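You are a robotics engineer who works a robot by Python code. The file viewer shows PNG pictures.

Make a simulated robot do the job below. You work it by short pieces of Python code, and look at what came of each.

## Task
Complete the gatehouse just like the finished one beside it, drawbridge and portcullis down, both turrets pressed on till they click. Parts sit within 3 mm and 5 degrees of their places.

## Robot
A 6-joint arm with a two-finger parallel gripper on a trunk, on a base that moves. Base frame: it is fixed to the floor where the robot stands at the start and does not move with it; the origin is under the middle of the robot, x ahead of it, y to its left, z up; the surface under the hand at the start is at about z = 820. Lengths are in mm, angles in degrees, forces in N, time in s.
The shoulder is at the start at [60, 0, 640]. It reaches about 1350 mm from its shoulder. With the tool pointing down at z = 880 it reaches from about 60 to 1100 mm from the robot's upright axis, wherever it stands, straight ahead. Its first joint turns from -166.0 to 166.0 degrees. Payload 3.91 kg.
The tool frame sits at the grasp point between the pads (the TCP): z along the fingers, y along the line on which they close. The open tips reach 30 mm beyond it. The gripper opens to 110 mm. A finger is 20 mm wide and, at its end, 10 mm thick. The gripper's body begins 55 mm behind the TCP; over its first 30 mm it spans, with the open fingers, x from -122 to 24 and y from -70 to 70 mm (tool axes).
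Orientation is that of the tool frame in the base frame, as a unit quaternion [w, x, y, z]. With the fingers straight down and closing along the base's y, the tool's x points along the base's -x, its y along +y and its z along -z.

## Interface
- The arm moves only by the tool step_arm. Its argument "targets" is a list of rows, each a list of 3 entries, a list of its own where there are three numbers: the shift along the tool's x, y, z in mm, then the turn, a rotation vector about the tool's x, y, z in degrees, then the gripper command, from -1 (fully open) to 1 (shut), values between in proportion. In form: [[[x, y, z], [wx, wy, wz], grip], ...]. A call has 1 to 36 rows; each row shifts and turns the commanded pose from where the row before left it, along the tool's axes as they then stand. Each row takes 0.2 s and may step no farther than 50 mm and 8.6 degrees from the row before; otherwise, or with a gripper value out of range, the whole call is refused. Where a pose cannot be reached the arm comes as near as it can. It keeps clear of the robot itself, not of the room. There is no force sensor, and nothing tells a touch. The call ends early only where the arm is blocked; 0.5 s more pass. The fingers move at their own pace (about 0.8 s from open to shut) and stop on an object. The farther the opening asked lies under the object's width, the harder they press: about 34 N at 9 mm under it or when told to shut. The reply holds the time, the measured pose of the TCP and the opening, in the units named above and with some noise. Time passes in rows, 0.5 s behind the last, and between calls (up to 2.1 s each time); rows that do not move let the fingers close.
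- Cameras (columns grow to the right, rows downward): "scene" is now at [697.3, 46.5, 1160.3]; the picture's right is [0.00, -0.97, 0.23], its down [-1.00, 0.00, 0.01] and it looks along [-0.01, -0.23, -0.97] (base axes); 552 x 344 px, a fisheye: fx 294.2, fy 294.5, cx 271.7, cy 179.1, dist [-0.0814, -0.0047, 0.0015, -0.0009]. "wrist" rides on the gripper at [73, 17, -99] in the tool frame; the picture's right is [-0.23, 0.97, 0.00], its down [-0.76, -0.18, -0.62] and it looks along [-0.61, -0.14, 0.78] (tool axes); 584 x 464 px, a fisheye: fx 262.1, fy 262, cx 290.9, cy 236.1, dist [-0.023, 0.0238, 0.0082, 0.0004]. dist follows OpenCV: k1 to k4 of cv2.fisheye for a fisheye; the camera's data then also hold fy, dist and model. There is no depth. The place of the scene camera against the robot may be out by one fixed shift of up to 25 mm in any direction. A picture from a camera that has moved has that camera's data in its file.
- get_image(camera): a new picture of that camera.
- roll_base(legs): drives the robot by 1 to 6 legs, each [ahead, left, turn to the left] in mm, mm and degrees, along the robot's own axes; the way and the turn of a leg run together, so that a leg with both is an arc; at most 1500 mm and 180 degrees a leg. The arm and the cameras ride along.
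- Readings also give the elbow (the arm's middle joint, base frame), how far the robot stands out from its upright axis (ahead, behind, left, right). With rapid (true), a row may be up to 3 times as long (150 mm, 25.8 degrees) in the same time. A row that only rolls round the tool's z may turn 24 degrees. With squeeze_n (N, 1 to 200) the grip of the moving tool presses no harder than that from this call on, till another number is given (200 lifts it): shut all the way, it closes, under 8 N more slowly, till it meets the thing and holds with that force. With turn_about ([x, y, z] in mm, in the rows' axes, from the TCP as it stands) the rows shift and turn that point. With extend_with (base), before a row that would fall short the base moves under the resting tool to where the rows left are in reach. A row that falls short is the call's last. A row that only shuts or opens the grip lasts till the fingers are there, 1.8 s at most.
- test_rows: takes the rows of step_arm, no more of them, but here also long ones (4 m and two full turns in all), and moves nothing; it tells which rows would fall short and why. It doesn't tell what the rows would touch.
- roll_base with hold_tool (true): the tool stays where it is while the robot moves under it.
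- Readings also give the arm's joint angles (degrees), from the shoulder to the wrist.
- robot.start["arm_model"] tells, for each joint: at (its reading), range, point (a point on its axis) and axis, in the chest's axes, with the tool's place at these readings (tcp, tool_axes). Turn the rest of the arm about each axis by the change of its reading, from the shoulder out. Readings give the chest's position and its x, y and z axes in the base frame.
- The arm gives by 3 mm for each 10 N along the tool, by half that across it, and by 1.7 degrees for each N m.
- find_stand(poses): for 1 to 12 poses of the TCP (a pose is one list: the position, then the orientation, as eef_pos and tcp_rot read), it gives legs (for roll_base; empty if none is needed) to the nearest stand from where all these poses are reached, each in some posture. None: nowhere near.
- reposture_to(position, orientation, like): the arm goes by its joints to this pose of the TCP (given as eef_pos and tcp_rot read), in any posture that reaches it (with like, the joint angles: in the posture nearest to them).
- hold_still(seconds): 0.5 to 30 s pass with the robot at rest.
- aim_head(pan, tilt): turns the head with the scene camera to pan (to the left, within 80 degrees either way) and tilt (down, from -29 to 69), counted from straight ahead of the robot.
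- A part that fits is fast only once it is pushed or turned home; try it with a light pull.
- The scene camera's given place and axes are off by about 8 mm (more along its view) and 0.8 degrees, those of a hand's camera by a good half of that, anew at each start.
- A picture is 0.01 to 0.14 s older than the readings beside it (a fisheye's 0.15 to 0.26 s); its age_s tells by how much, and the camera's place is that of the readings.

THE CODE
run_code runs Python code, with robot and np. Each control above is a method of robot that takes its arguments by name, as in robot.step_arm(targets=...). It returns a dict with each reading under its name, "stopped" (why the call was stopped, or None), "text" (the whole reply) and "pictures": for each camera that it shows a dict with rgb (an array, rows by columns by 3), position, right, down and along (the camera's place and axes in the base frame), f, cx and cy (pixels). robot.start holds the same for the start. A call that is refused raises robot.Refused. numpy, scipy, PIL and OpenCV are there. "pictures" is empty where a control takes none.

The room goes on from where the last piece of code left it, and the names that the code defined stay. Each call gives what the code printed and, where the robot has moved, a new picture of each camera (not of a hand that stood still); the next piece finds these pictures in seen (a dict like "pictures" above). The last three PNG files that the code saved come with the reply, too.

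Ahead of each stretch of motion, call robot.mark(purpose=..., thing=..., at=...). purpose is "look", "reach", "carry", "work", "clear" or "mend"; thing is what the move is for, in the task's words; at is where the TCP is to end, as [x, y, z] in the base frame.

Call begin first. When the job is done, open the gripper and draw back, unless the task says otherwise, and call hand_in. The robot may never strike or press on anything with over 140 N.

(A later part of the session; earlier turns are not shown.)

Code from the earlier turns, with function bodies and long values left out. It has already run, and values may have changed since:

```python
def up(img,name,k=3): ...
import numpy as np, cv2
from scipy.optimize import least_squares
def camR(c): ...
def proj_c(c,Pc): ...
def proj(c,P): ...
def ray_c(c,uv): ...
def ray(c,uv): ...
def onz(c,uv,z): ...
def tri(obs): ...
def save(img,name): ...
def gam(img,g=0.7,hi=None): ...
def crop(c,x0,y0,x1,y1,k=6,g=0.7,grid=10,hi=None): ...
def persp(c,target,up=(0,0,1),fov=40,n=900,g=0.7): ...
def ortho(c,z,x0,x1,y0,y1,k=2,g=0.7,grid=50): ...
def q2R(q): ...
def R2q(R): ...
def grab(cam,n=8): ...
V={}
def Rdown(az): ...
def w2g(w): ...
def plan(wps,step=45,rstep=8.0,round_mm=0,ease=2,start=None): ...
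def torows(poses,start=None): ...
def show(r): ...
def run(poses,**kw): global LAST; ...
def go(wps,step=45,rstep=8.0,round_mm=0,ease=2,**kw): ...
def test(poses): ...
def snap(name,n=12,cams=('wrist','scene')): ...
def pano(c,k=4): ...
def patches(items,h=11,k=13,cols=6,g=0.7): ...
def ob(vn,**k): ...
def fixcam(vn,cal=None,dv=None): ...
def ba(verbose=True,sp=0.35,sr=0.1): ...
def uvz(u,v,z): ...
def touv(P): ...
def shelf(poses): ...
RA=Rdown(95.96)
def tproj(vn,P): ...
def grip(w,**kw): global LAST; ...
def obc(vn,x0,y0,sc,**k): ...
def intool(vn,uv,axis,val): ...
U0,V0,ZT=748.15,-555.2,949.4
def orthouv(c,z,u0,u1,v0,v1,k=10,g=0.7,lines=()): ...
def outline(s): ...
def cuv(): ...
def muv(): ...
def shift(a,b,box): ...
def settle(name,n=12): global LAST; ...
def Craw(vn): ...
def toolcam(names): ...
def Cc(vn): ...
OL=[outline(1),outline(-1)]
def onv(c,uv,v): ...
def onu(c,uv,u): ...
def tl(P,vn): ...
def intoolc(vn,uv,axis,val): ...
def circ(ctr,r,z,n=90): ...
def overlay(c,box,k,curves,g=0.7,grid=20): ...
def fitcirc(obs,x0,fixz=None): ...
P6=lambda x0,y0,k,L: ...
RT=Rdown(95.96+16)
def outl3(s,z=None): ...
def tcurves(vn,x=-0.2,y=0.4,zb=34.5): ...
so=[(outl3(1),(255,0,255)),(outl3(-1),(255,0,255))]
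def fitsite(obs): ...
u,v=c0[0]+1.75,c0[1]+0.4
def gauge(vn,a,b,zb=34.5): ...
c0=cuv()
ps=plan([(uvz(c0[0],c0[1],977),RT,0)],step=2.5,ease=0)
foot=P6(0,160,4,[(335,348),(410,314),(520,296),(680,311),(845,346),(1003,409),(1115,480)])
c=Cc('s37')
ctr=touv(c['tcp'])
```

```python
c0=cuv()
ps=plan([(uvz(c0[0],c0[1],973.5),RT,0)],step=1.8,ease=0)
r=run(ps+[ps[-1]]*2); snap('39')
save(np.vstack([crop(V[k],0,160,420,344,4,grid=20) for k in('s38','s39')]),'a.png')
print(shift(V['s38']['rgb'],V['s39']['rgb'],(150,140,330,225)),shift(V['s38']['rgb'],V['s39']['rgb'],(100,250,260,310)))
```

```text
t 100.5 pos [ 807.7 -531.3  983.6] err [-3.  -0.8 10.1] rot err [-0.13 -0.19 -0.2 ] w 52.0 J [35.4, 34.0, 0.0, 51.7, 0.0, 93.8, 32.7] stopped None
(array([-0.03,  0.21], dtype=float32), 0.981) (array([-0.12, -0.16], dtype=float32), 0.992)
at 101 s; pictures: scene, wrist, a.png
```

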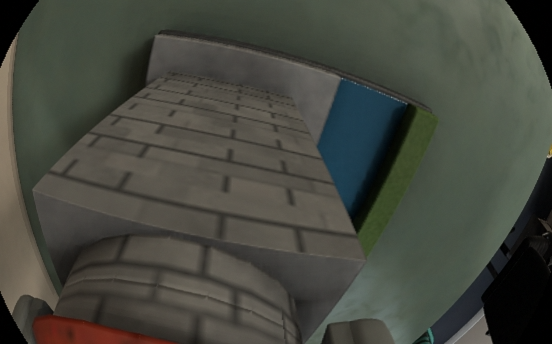

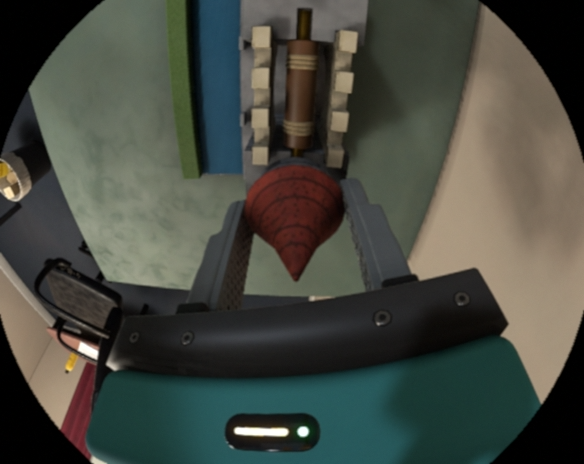

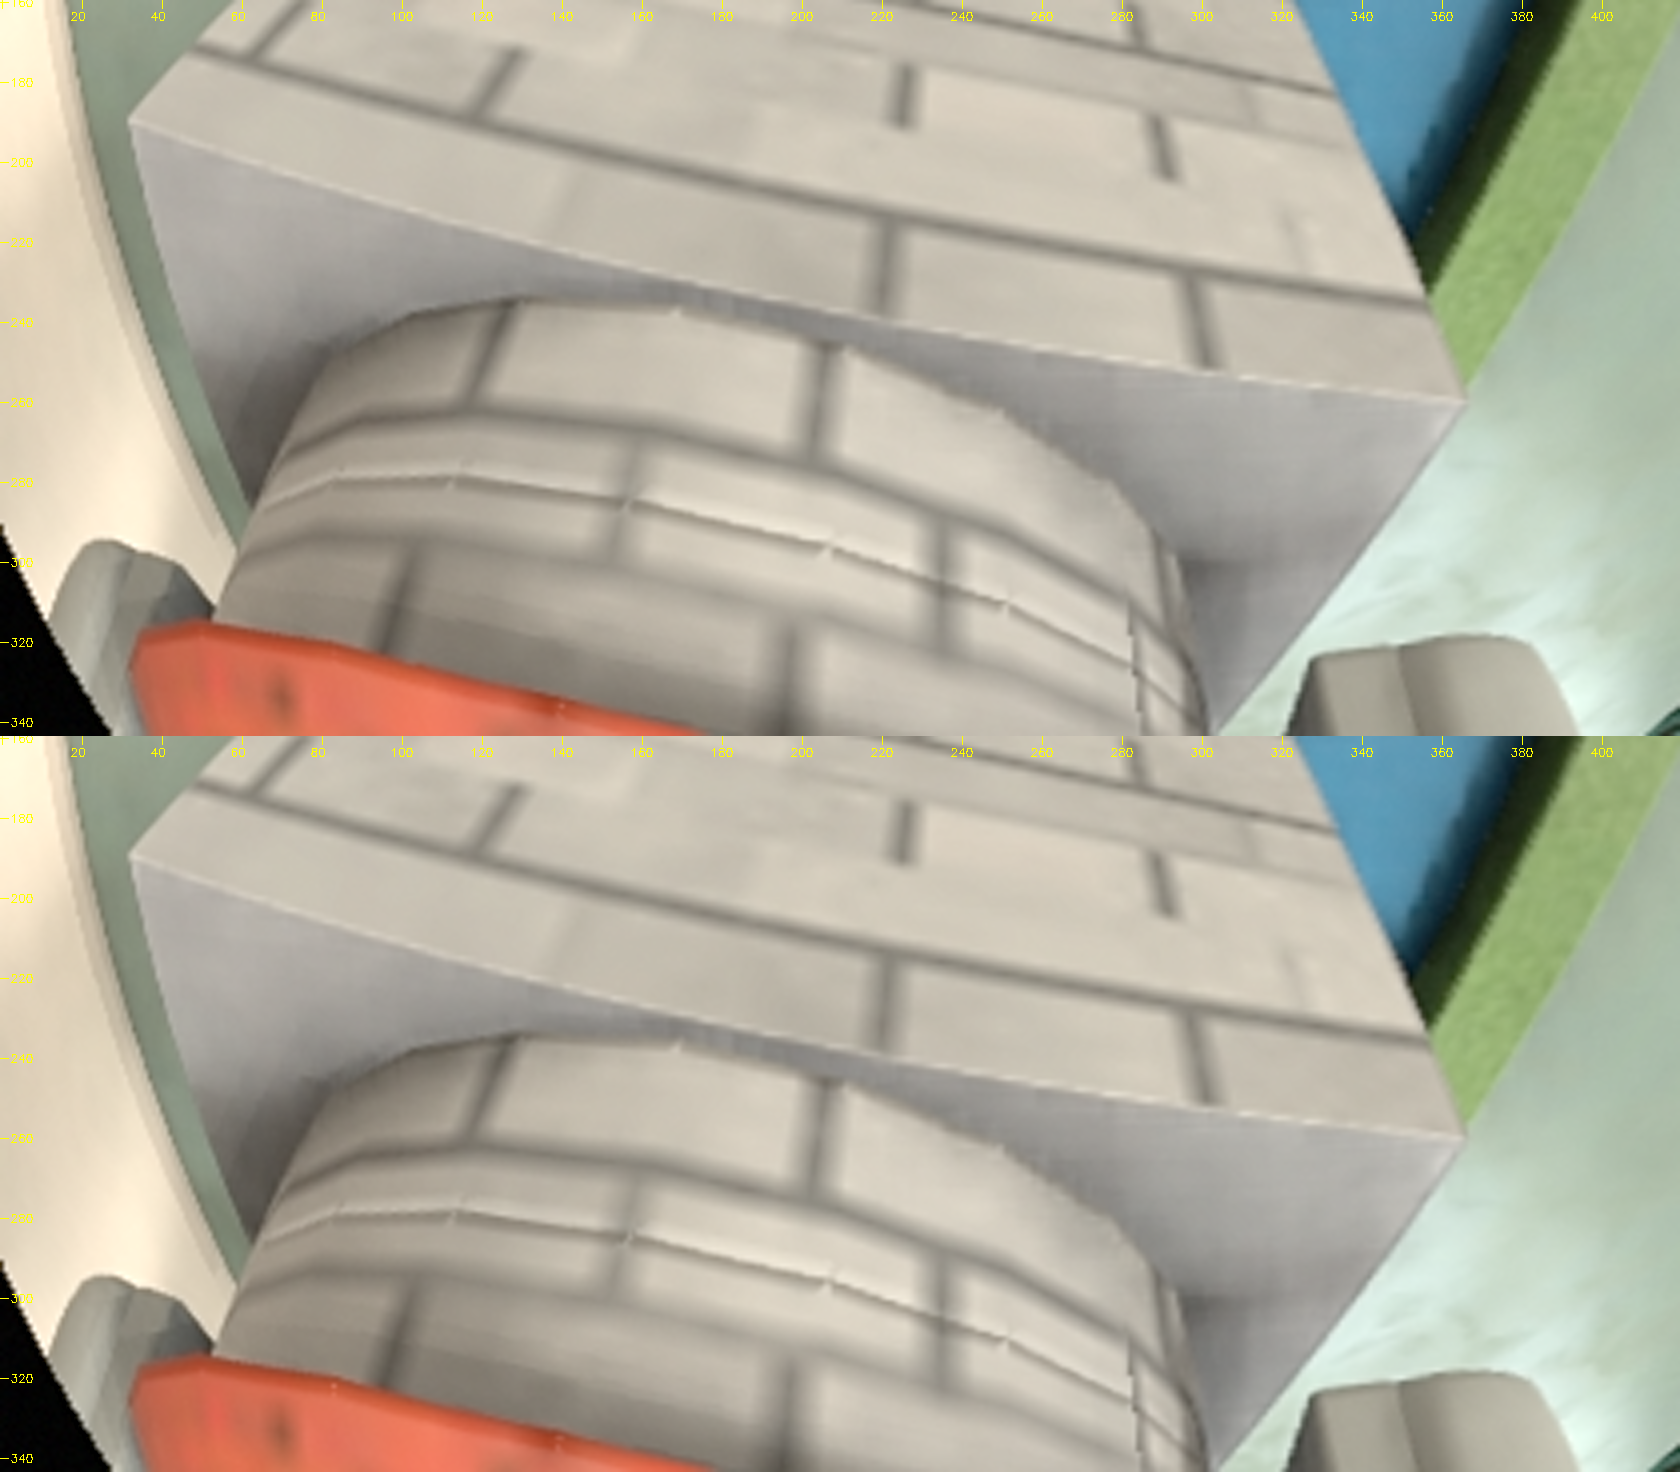

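```python
c0=cuv()
robot.mark(purpose="work",thing="first turret",at=uvz(c0[0],c0[1],986.2).tolist())
ps=plan([(uvz(c0[0],c0[1],986.2),RT,0)],step=4,ease=1)
r=run(ps+[ps[-1]]*2); snap('40')
save(np.vstack([crop(V[k],0,160,420,344,4,grid=20) for k in('s39','s40')]),'a.png')
print(shift(V['s39']['rgb'],V['s40']['rgb'],(150,140,330,225)),shift(V['s39']['rgb'],V['s40']['rgb'],(100,250,260,310)))
```

```text
t 102.0 pos [ 807.8 -531.3  983.6] err [-2.9 -0.8 -2.6] rot err [-0.06 -0.09  0.06] w 52.0 J [35.4, 33.9, 0.0, 51.7, 0.0, 94.0, 32.7] stopped None
(array([ 0.07, -0.07], dtype=float32), 0.996) (array([0.27, 0.12], dtype=float32), 0.991)
at 102 s; pictures: scene, wrist, a.png
```

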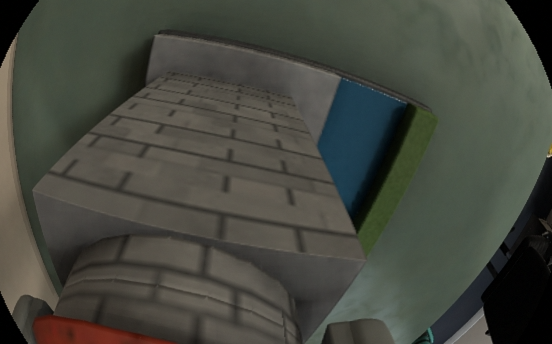

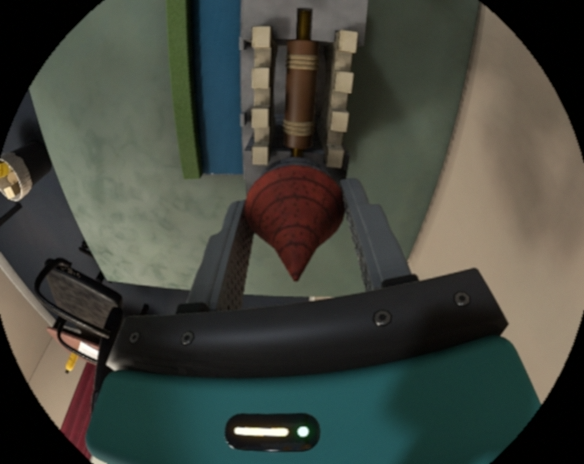

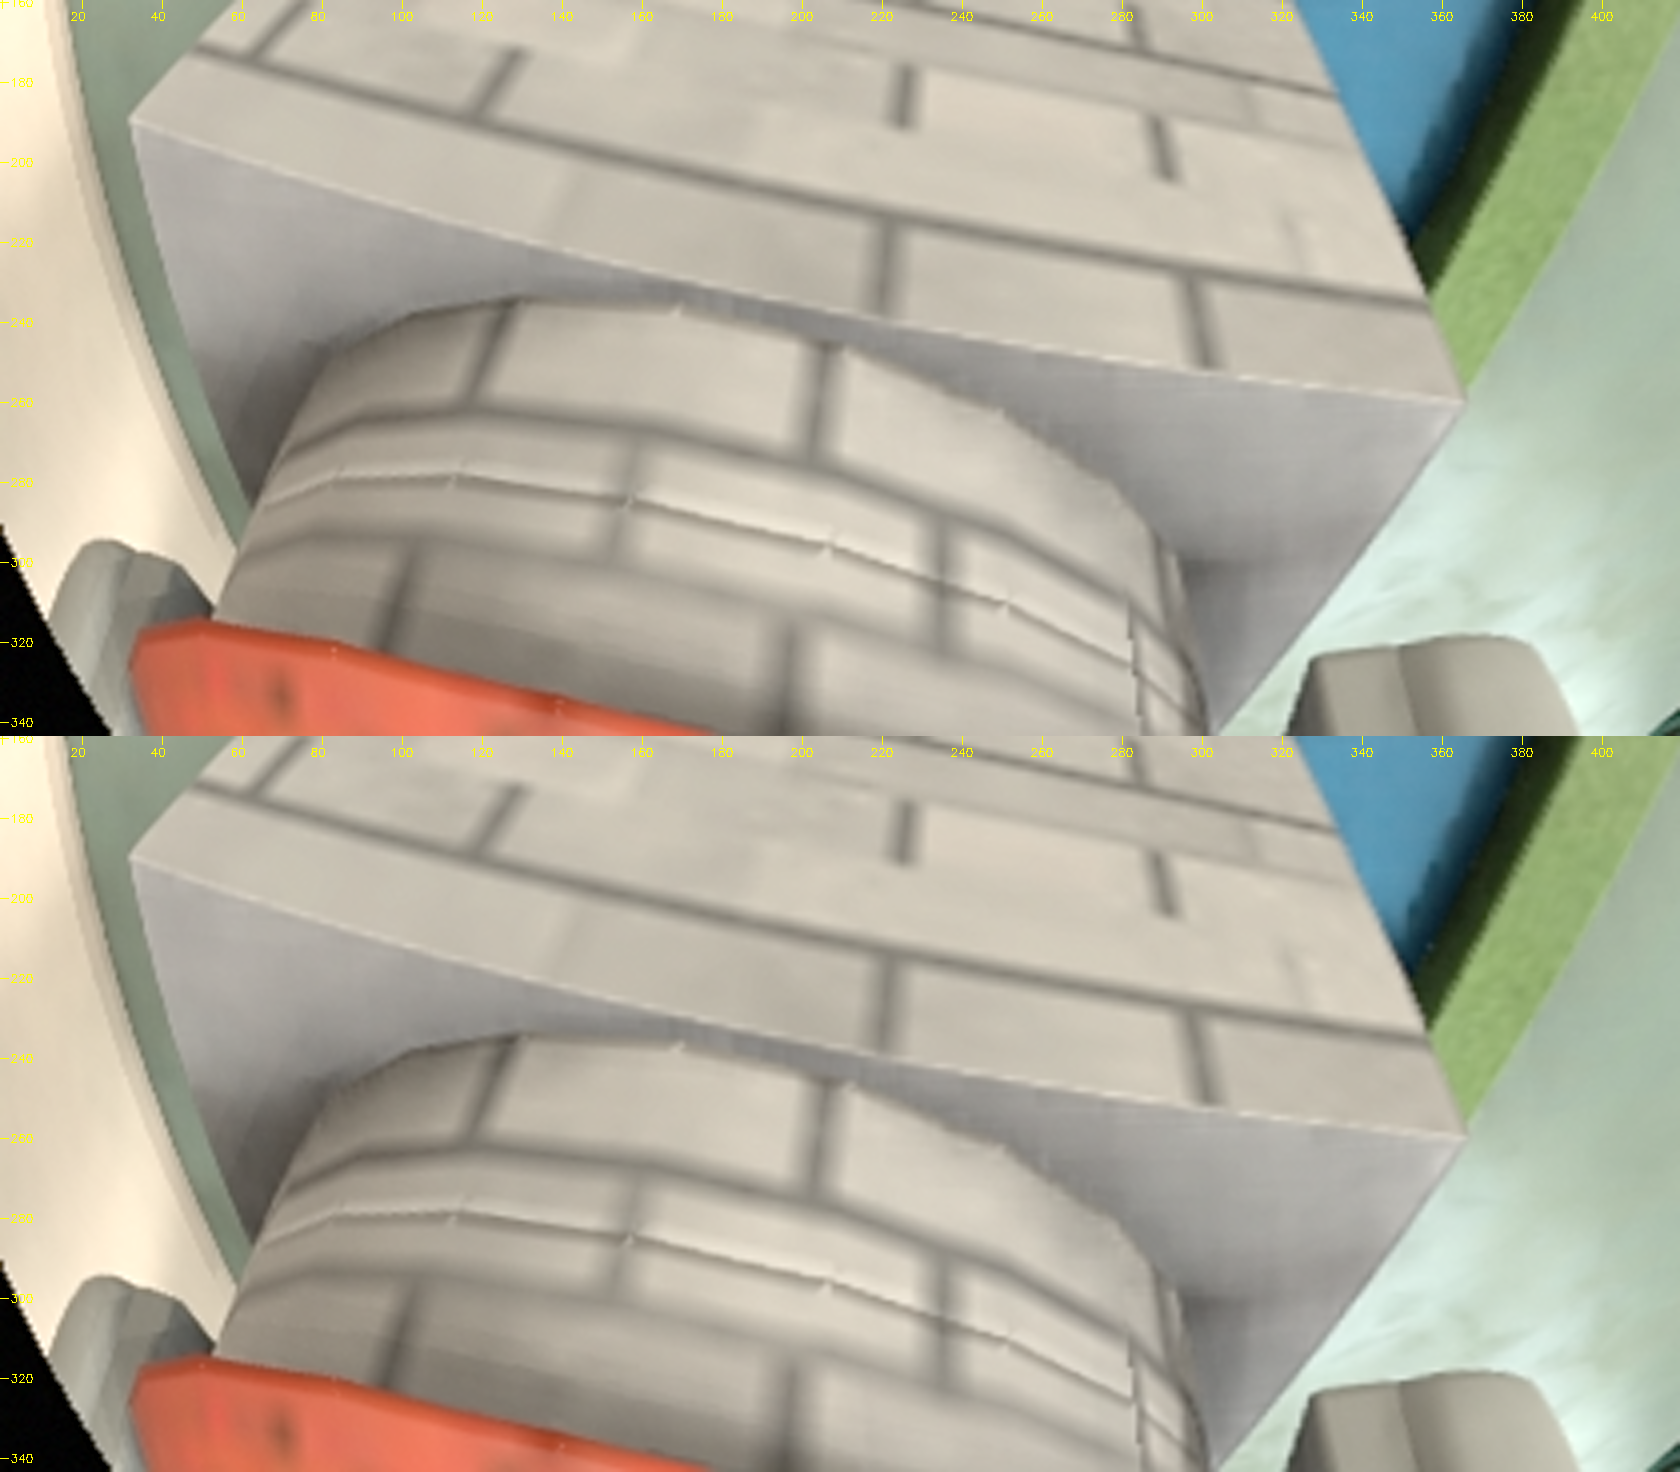

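```python
c0=cuv()
ps=[(uvz(c0[0],c0[1],987.5),RT,0)]
r=run(ps*3); snap('41')
print(shift(V['s39']['rgb'],V['s41']['rgb'],(150,140,330,225)),shift(V['s39']['rgb'],V['s41']['rgb'],(100,250,260,310)),shift(V['w39']['rgb'],V['w41']['rgb'],(120,10,235,170)))
```

```text
t 102.7 pos [ 807.8 -531.3  983.6] err [-2.9 -0.8 -3.9] rot err [0.   0.   0.06] w 52.0 J [35.4, 33.8, 0.0, 51.7, 0.0, 94.1, 32.7] stopped None
(array([ 0.06, -0.16], dtype=float32), 0.984) (array([0.27, 0.17], dtype=float32), 0.986) (array([0.39, 0.08], dtype=float32), 0.996)
at 103 s; pictures: scene, wrist
```

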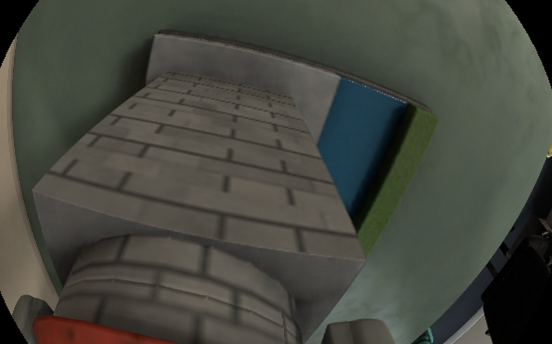

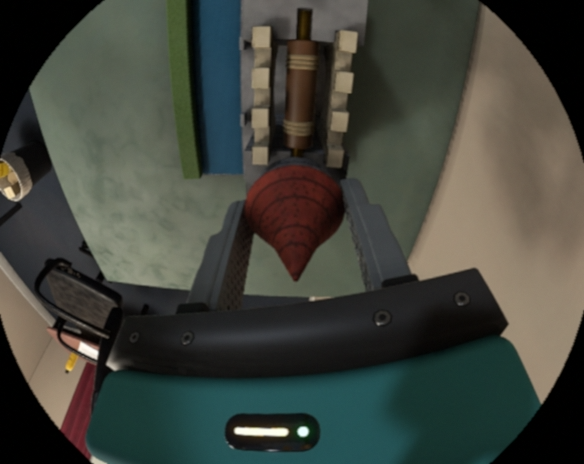

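```python
robot.mark(purpose="clear",thing="first turret",at=uvz(735,-555,1015).tolist())
c0=cuv(); grip(61)
ps=plan([(uvz(c0[0],c0[1],1010),RT,62),(uvz(733,-548,1018),RT,62)],step=25,round_mm=6,ease=1)
run(ps+[ps[-1]]*2); snap('42')
robot.mark(purpose="reach",thing="second turret",at=uvz(786.8,184,866).tolist())
ps=plan([(uvz(602,-400,1010),Rdown(106),62),(uvz(602,-110,1002),RA,61),(uvz(775,168,962),RA,60),(uvz(786.8,184,935),RA,60)],step=48,round_mm=14,ease=3)
print(len(ps),shelf(ps),np.round([touv(q[0]) for q in ps]).tolist())
run(ps+[ps[-1]]*2); snap('43')
cu=[(circ((786.6,182.9),26.63,849.6),(0,255,255)),(circ((786.6,182.9),23.9,832.1),(0,255,0)),(uvz(786.6,182.9,899.1)[None],(255,255,0))]
save(overlay(Cc('w43'),(200,80,400,280),4,cu),'a.png')
save(overlay(Cc('s43'),(60,60,360,344),3,cu),'b.png')
save(np.hstack([crop(V['s42'],0,0,400,344,2,grid=50),crop(V['w42'],150,0,494,344,2,grid=50)]),'c.png')
```

```text
t 103.5 pos [ 808.5 -530.6  988.3] err [-2.2 -0.1  0.8] rot err [0.   0.   0.06] w 61.2 J [35.4, 34.0, 0.0, 51.1, 0.0, 94.6, 32.8] stopped None
t 105.0 pos [ 784.4 -469.4 1015.2] err [-1.5 -0.5 -2.8] rot err [0.   0.   0.06] w 61.2 J [33.0, 27.4, 0.0, 58.9, 0.0, 93.4, 35.1] stopped None
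21 89.5 [[725.0, -539.0, 1018.0], [710.0, -521.0, 1017.0], [686.0, -495.0, 1015.0], [655.0, -460.0, 1013.0], [623.0, -424.0, 1011.0], [603.0, -385.0, 1010.0], [602.0, -338.0, 1008.0], [602.0, -290.0, 1007.0], [602.0, -243.0, 1006.0], [602.0, -196.0, 1004.0], [602.0, -149.0, 1003.0], [608.0, -103.0, 1001.0], [631.0, -63.0, 995.0], [656.0, -23.0, 989.0], [681.0, 17.0, 984.0], [706.0, 57.0, 978.0], [731.0, 97.0, 972.0], [755.0, 136.0, 967.0], [773.0, 165.0, 959.0], [783.0, 178.0, 944.0], [787.0, 184.0, 935.0]]
t 110.5 pos [763.2 265.1 936.4] err [-0.2  0.4  1.4] rot err [0.08 0.09 0.2 ] w 59.9 J [-20.6, 15.2, 0.0, 85.5, 0.1, 79.2, 104.5] stopped None
at 110 s; pictures: scene, wrist, a.png, b.png, c.png
```

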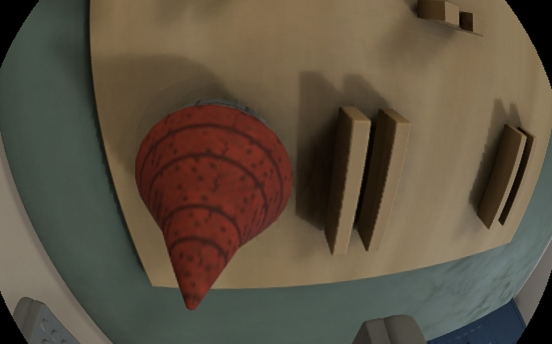

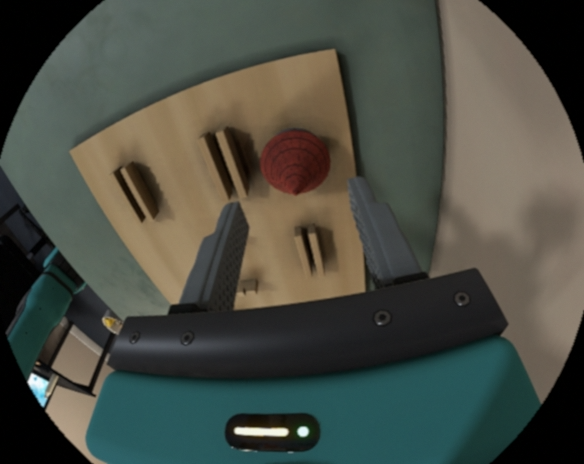

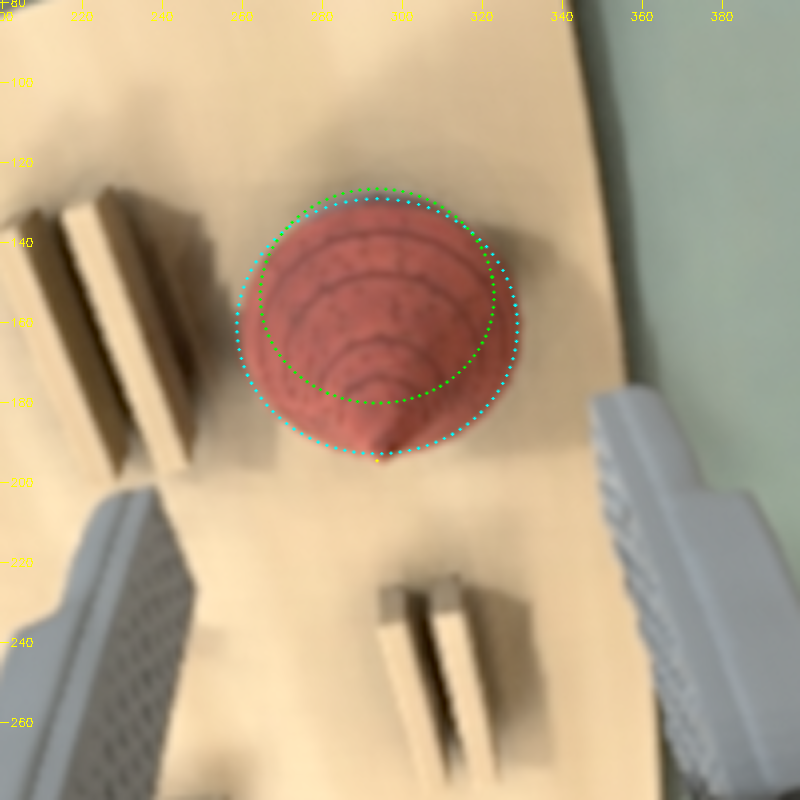

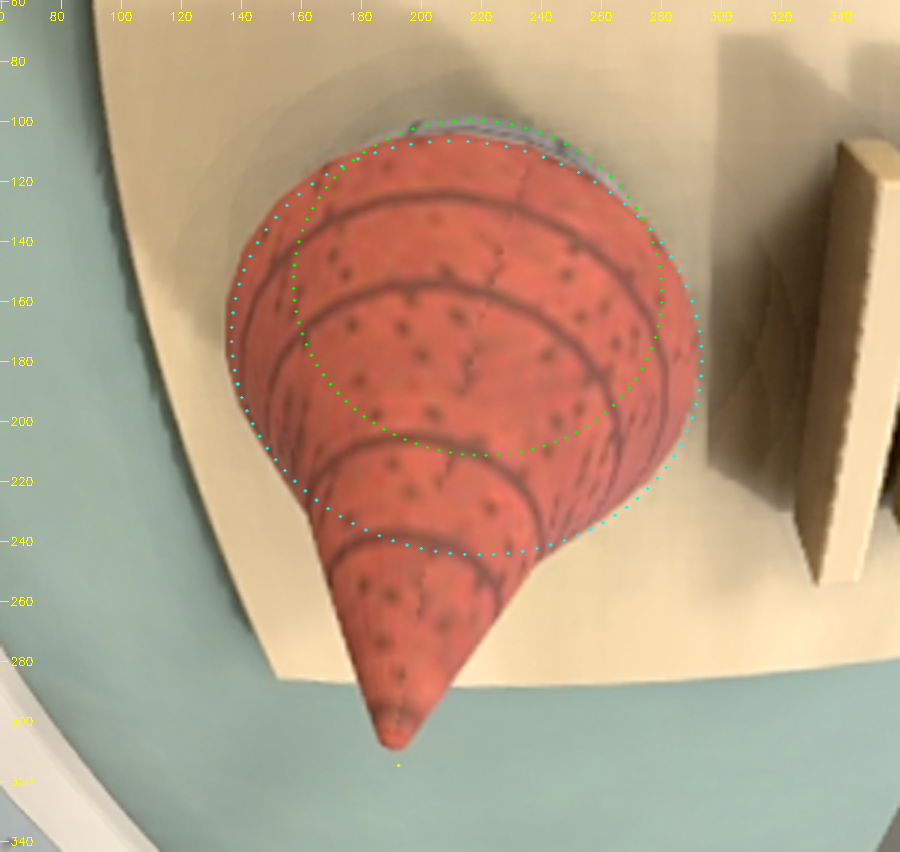

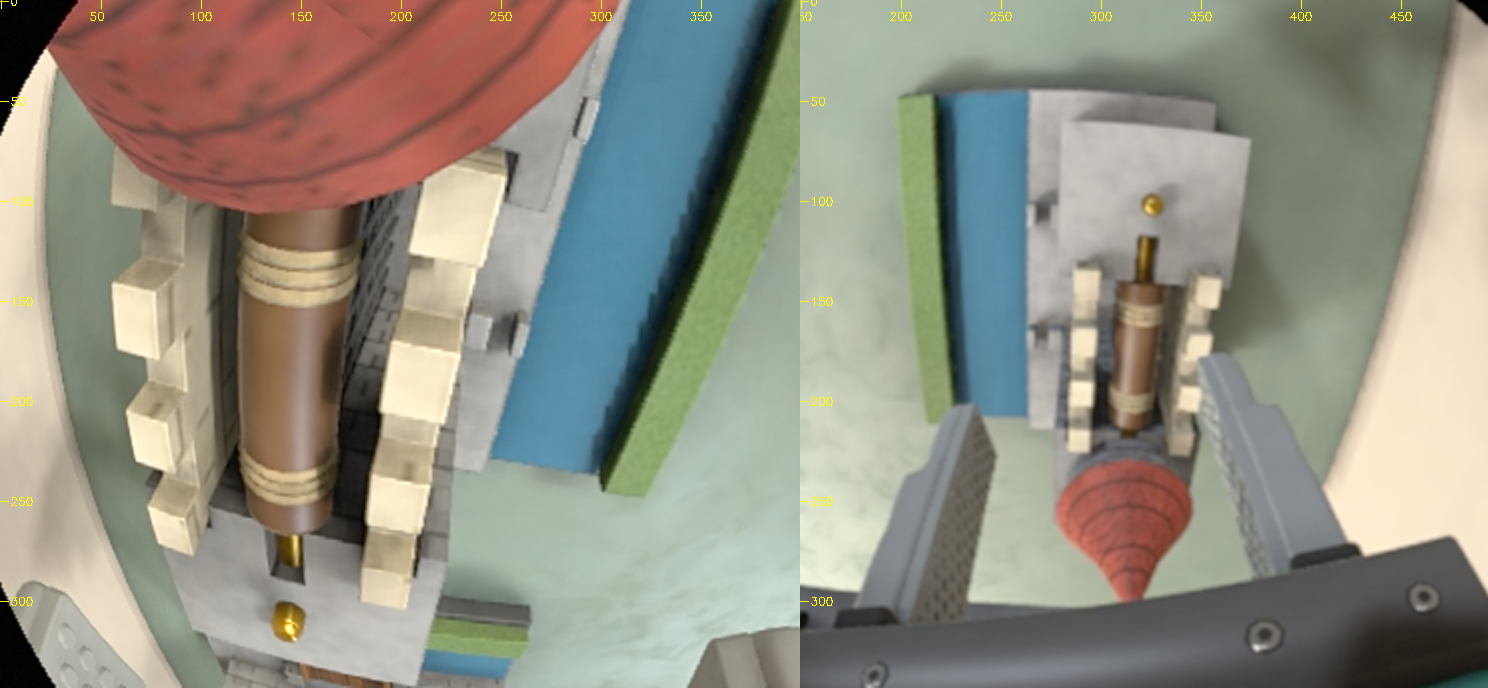

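```python
ps=plan([(uvz(786.9,183.2,866),RA,60)],step=20,ease=1)
r=run(ps+[ps[-1]]); assert r['stopped'] is None
grip(0); settle('44')
save(overlay(Cc('w44'),(200,120,400,320),4,tcurves('w44')),'a.png')
save(overlay(Cc('s44'),(0,200,400,344),4,tcurves('w44')),'b.png')
```

```text
t 111.8 pos [762.5 261.8 866.2] err [-1.1 -2.1  0.2] rot err [-0.01  0.16  0.2 ] w 59.9 J [-20.5, 16.3, 0.0, 91.3, 0.1, 72.4, 104.4] stopped None
t 112.8 pos [762.4 262.  866.5] err [-1.2 -1.9  0.5] rot err [-0.09  0.24  0.12] w 52.2 J [-20.6, 16.3, 0.0, 91.2, 0.0, 72.6, 104.5] stopped None
t 113.3 pos [762.4 262.  866.6] err [-1.2 -1.9  0.6] rot err [-0.09  0.24  0.12] w 52.2 J [-20.6, 16.3, 0.0, 91.2, 0.0, 72.6, 104.5] stopped None
at 113 s; pictures: scene, wrist, a.png, b.png
```

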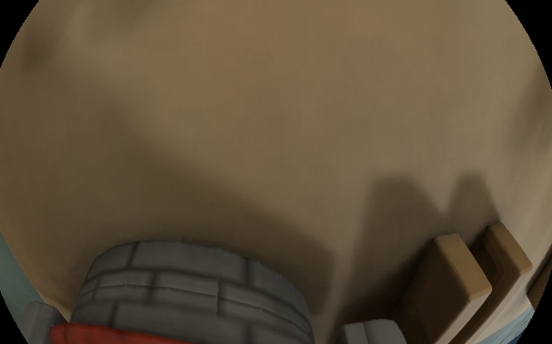

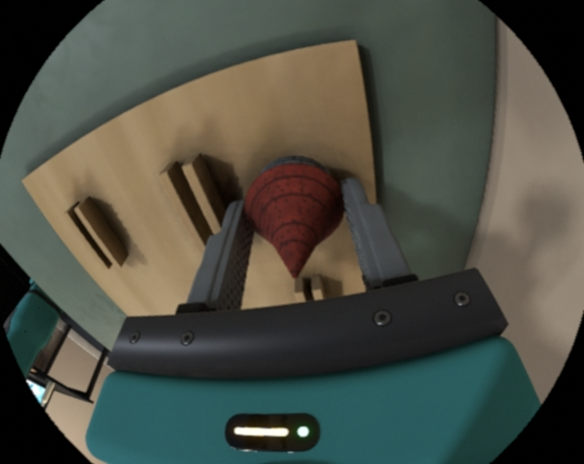

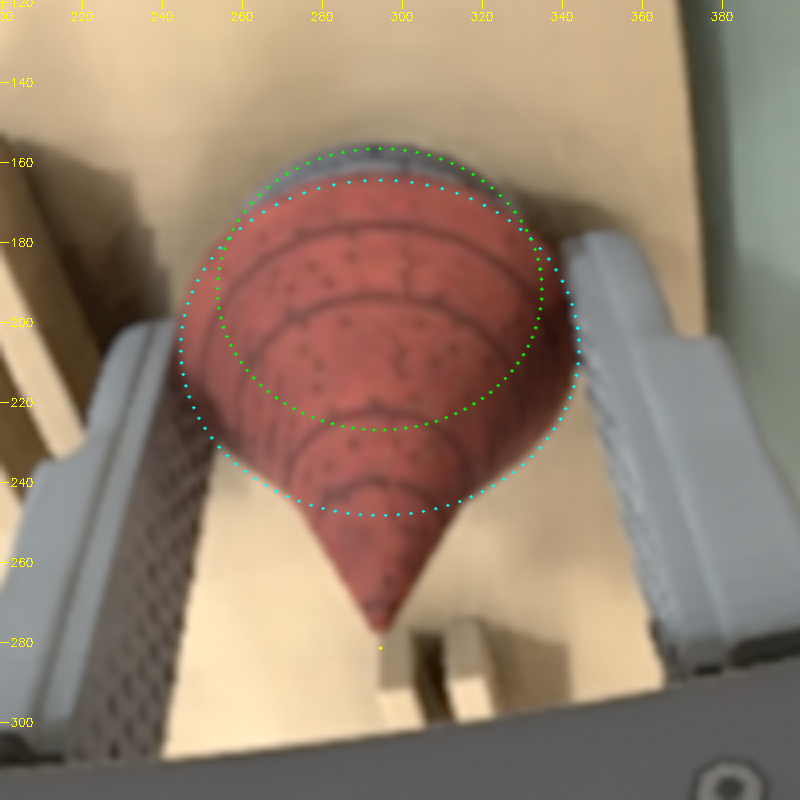

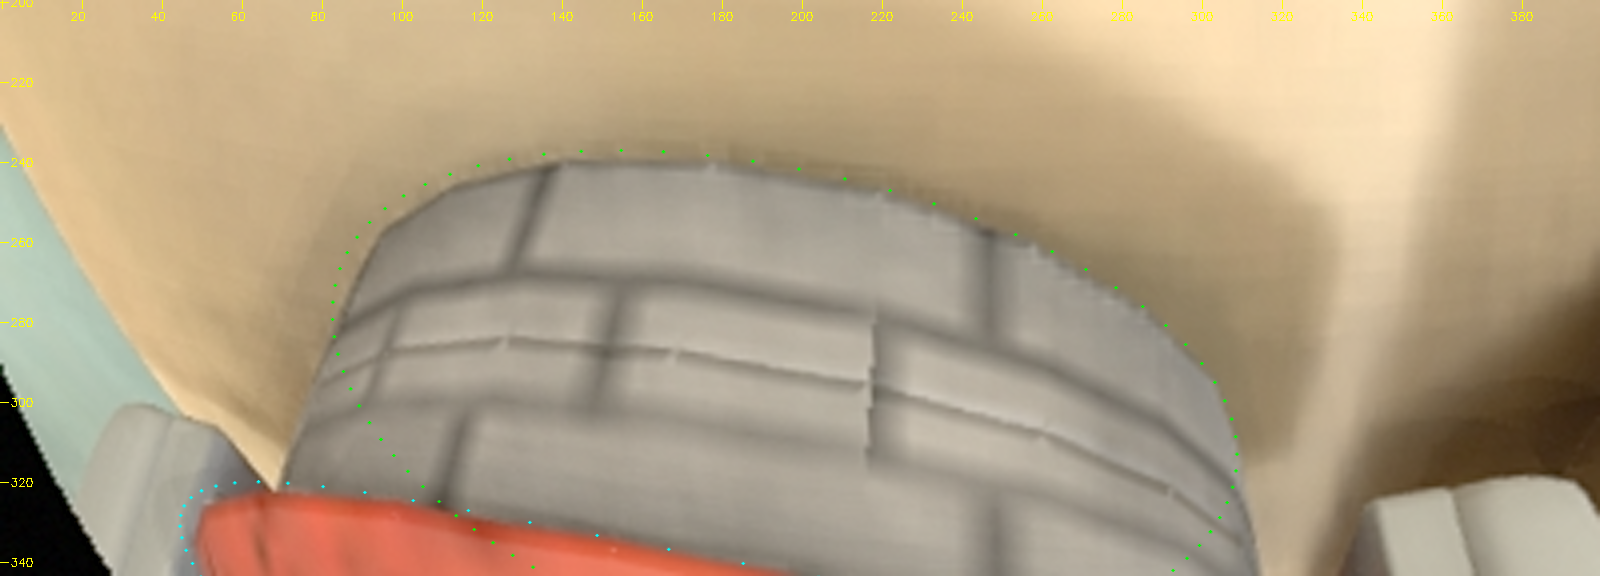

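```python
robot.mark(purpose="carry",thing="second turret",at=uvz(749.9,-498.1,984).tolist())
ps=plan([(uvz(786.9,183.2,915),RA,0),(uvz(715,70,975),RA,0),(uvz(602,-110,1003),RA,0),(uvz(602,-370,1008),RA,0),(uvz(675,-485,1010),RA,0),(uvz(746,-498,1008),RA,0),(uvz(749.9,-498.1,993.5),RA,0)],step=44,round_mm=11,ease=3)
print(len(ps),shelf(ps),np.round([touv(q[0]) for q in ps]).tolist())
run(ps+[ps[-1]]*2); snap('45')
tc=lambda vn:tcurves(vn,0.6,0.3,34.7)
save(overlay(Cc('w45'),(200,100,400,300),5,tc('w45')+so),'a.png')
save(overlay(Cc('s45'),(0,60,552,344),3,tc('w45')+so),'b.png')
save(np.vstack([orthouv(Cc(k),ZT,712,790,-570,-460,8,lines=OL) for k in('w45','s45')]),'c.png')
```

```text
24 97.9 [[787.0, 183.0, 877.0], [787.0, 183.0, 898.0], [779.0, 171.0, 921.0], [759.0, 139.0, 938.0], [738.0, 106.0, 956.0], [717.0, 73.0, 973.0], [695.0, 38.0, 980.0], [672.0, 2.0, 986.0], [650.0, -34.0, 991.0], [628.0, -69.0, 997.0], [606.0, -105.0, 1002.0], [602.0, -147.0, 1004.0], [602.0, -189.0, 1005.0], [602.0, -232.0, 1005.0], [602.0, -274.0, 1006.0], [602.0, -317.0, 1007.0], [603.0, -359.0, 1008.0], [619.0, -397.0, 1008.0], [642.0, -433.0, 1009.0], [665.0, -469.0, 1010.0], [698.0, -489.0, 1009.0], [729.0, -495.0, 1008.0], [745.0, -498.0, 1001.0], [750.0, -498.0, 994.0]]
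t 119.3 pos [ 795.6 -418.2  993.6] err [-2.  -0.7  0.1] rot err [-0.02  0.32  0.12] w 52.2 J [29.6, 25.2, 0.0, 64.8, -0.1, 90.0, 54.3] stopped None
at 119 s; pictures: scene, wrist, a.png, b.png, c.png
```

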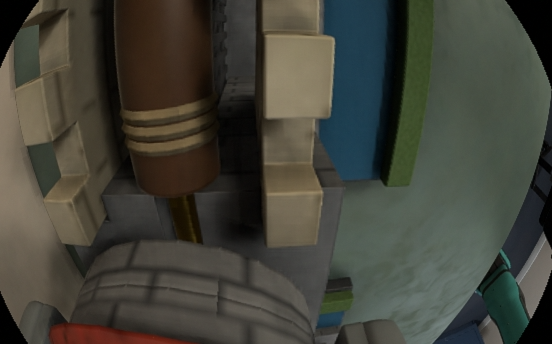

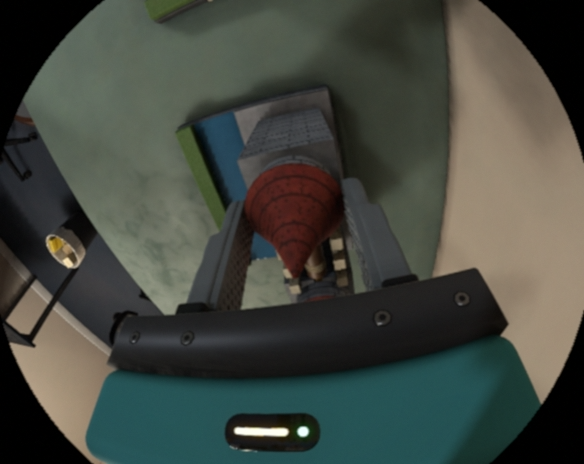

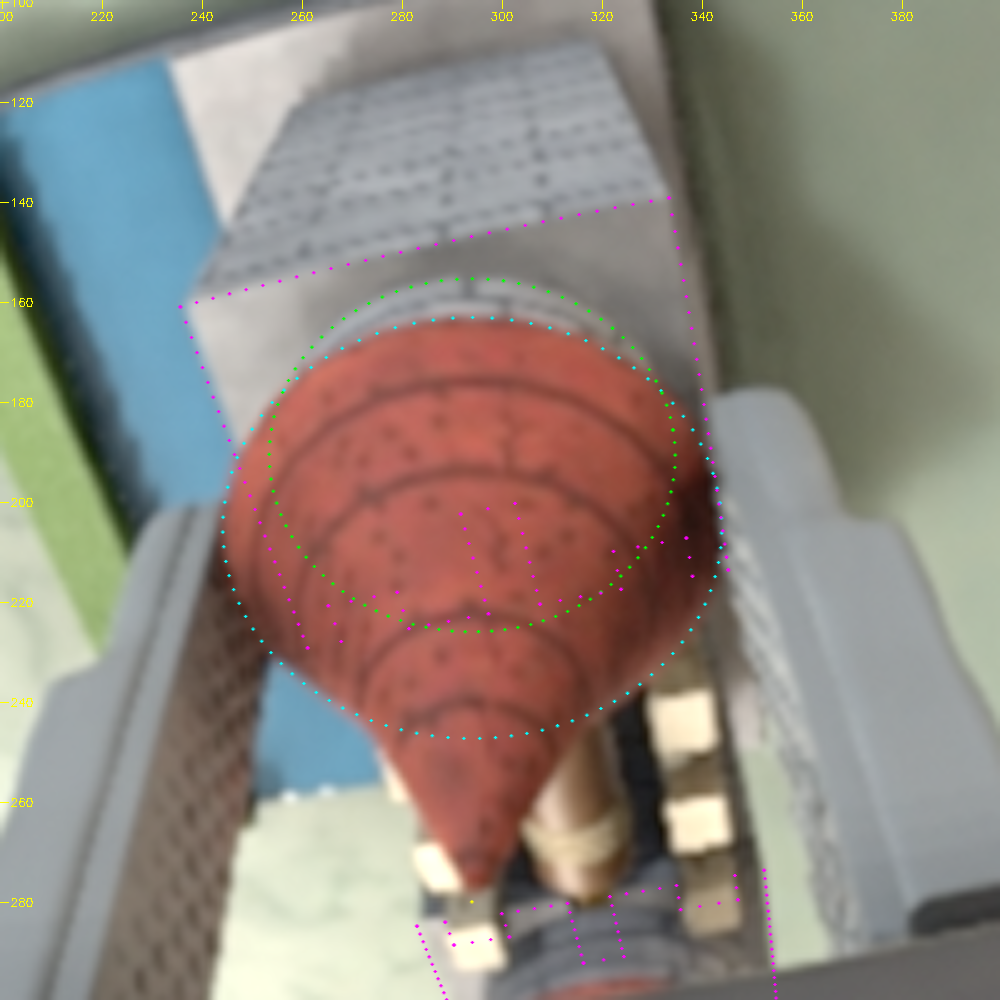

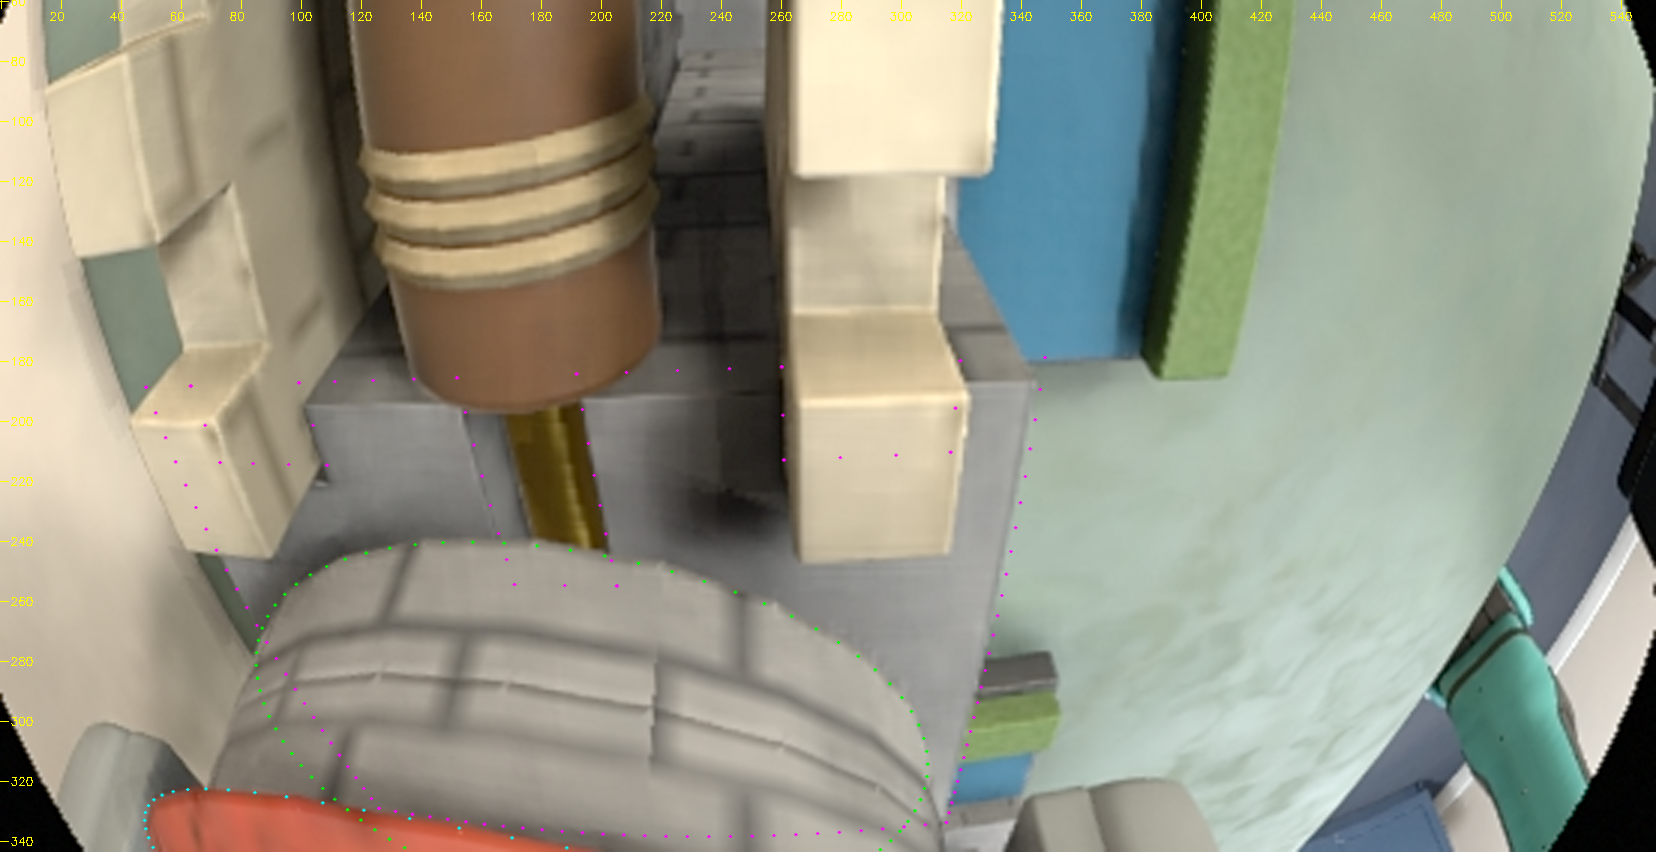

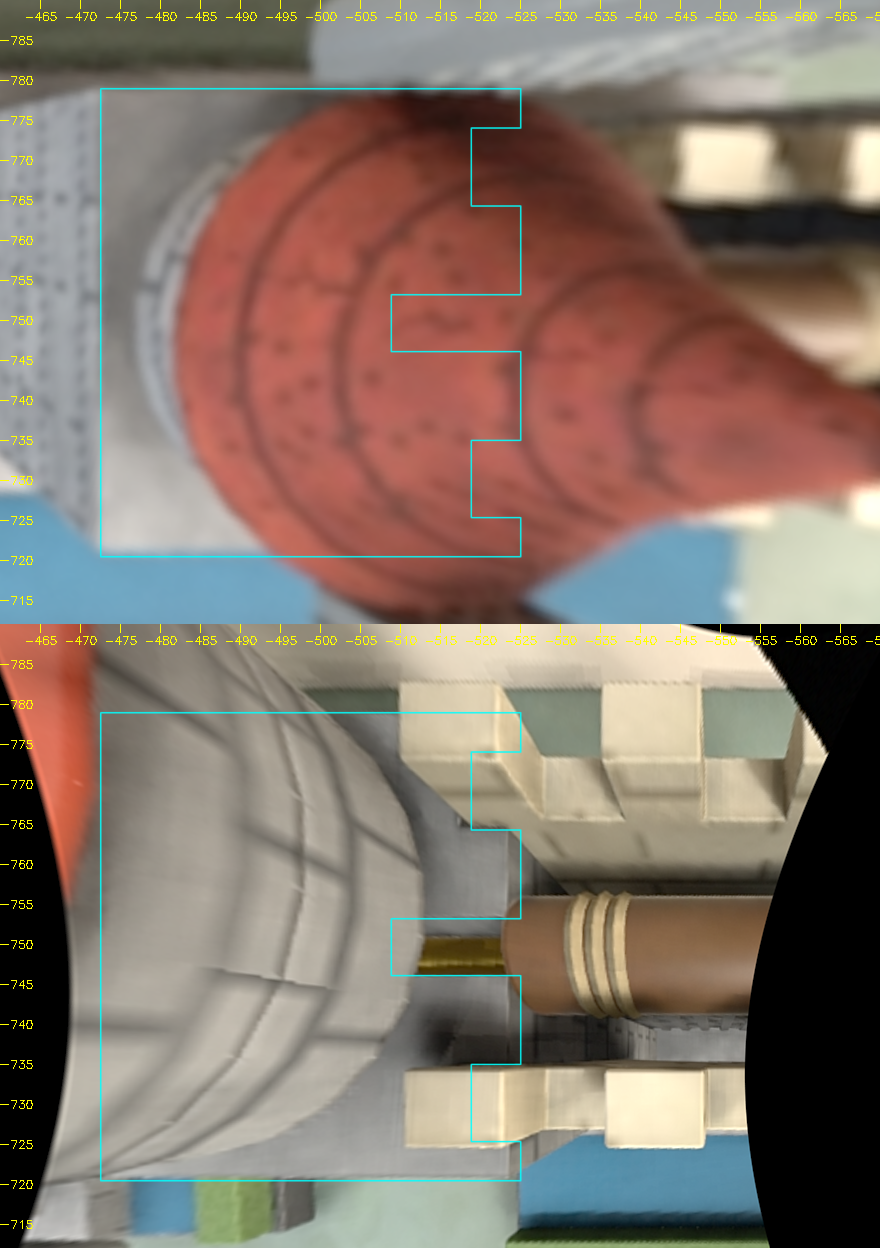

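```python
c0=cuv(); u,v=c0[0]-0.1,c0[1]+0.5
ps=[(uvz(u,v,c0[2]-1.5),RA,0)]+plan([(uvz(u,v,984.5),RA,0)],step=3,ease=0,start=dict(p=uvz(u,v,c0[2]-1.5),R=RA,w=0))
r=run(ps+[ps[-1]]); snap('46')
print(shift(V['s45']['rgb'],V['s46']['rgb'],(110,255,270,310)))
assert r['stopped'] is None and muv()[2]<988
robot.mark(purpose="work",thing="second turret",at=uvz(u,v,983.5).tolist())
ps=plan([(uvz(u,v,974),RA,0)],step=2.7,ease=0)
r=run(ps+[ps[-1]]*2); snap('47')
print(shift(V['s46']['rgb'],V['s47']['rgb'],(110,255,270,310)))
save(np.vstack([crop(V[k],0,140,420,344,4,grid=20) for k in('s46','s47')]),'a.png')
save(np.hstack([crop(V[k],225,105,355,205,7,grid=20) for k in('w46','w47')]),'b.png')
```

```text
t 120.5 pos [ 794.2 -419.4  984.4] err [-3.2 -2.3 -0.1] rot err [-0.09  0.24  0.04] w 52.2 J [29.6, 25.0, 0.0, 65.9, -0.2, 88.9, 54.4] stopped None
(array([-0.58,  0.2 ], dtype=float32), 0.765)
t 121.7 pos [ 794.1 -419.6  984.1] err [-3.3 -2.5 10.1] rot err [-0.41  0.06  0.04] w 52.2 J [29.6, 25.1, 0.0, 65.9, -0.3, 88.6, 54.4] stopped None
(array([-0.74, -0.3 ], dtype=float32), 0.865)
at 122 s; pictures: scene, wrist, a.png, b.png
```

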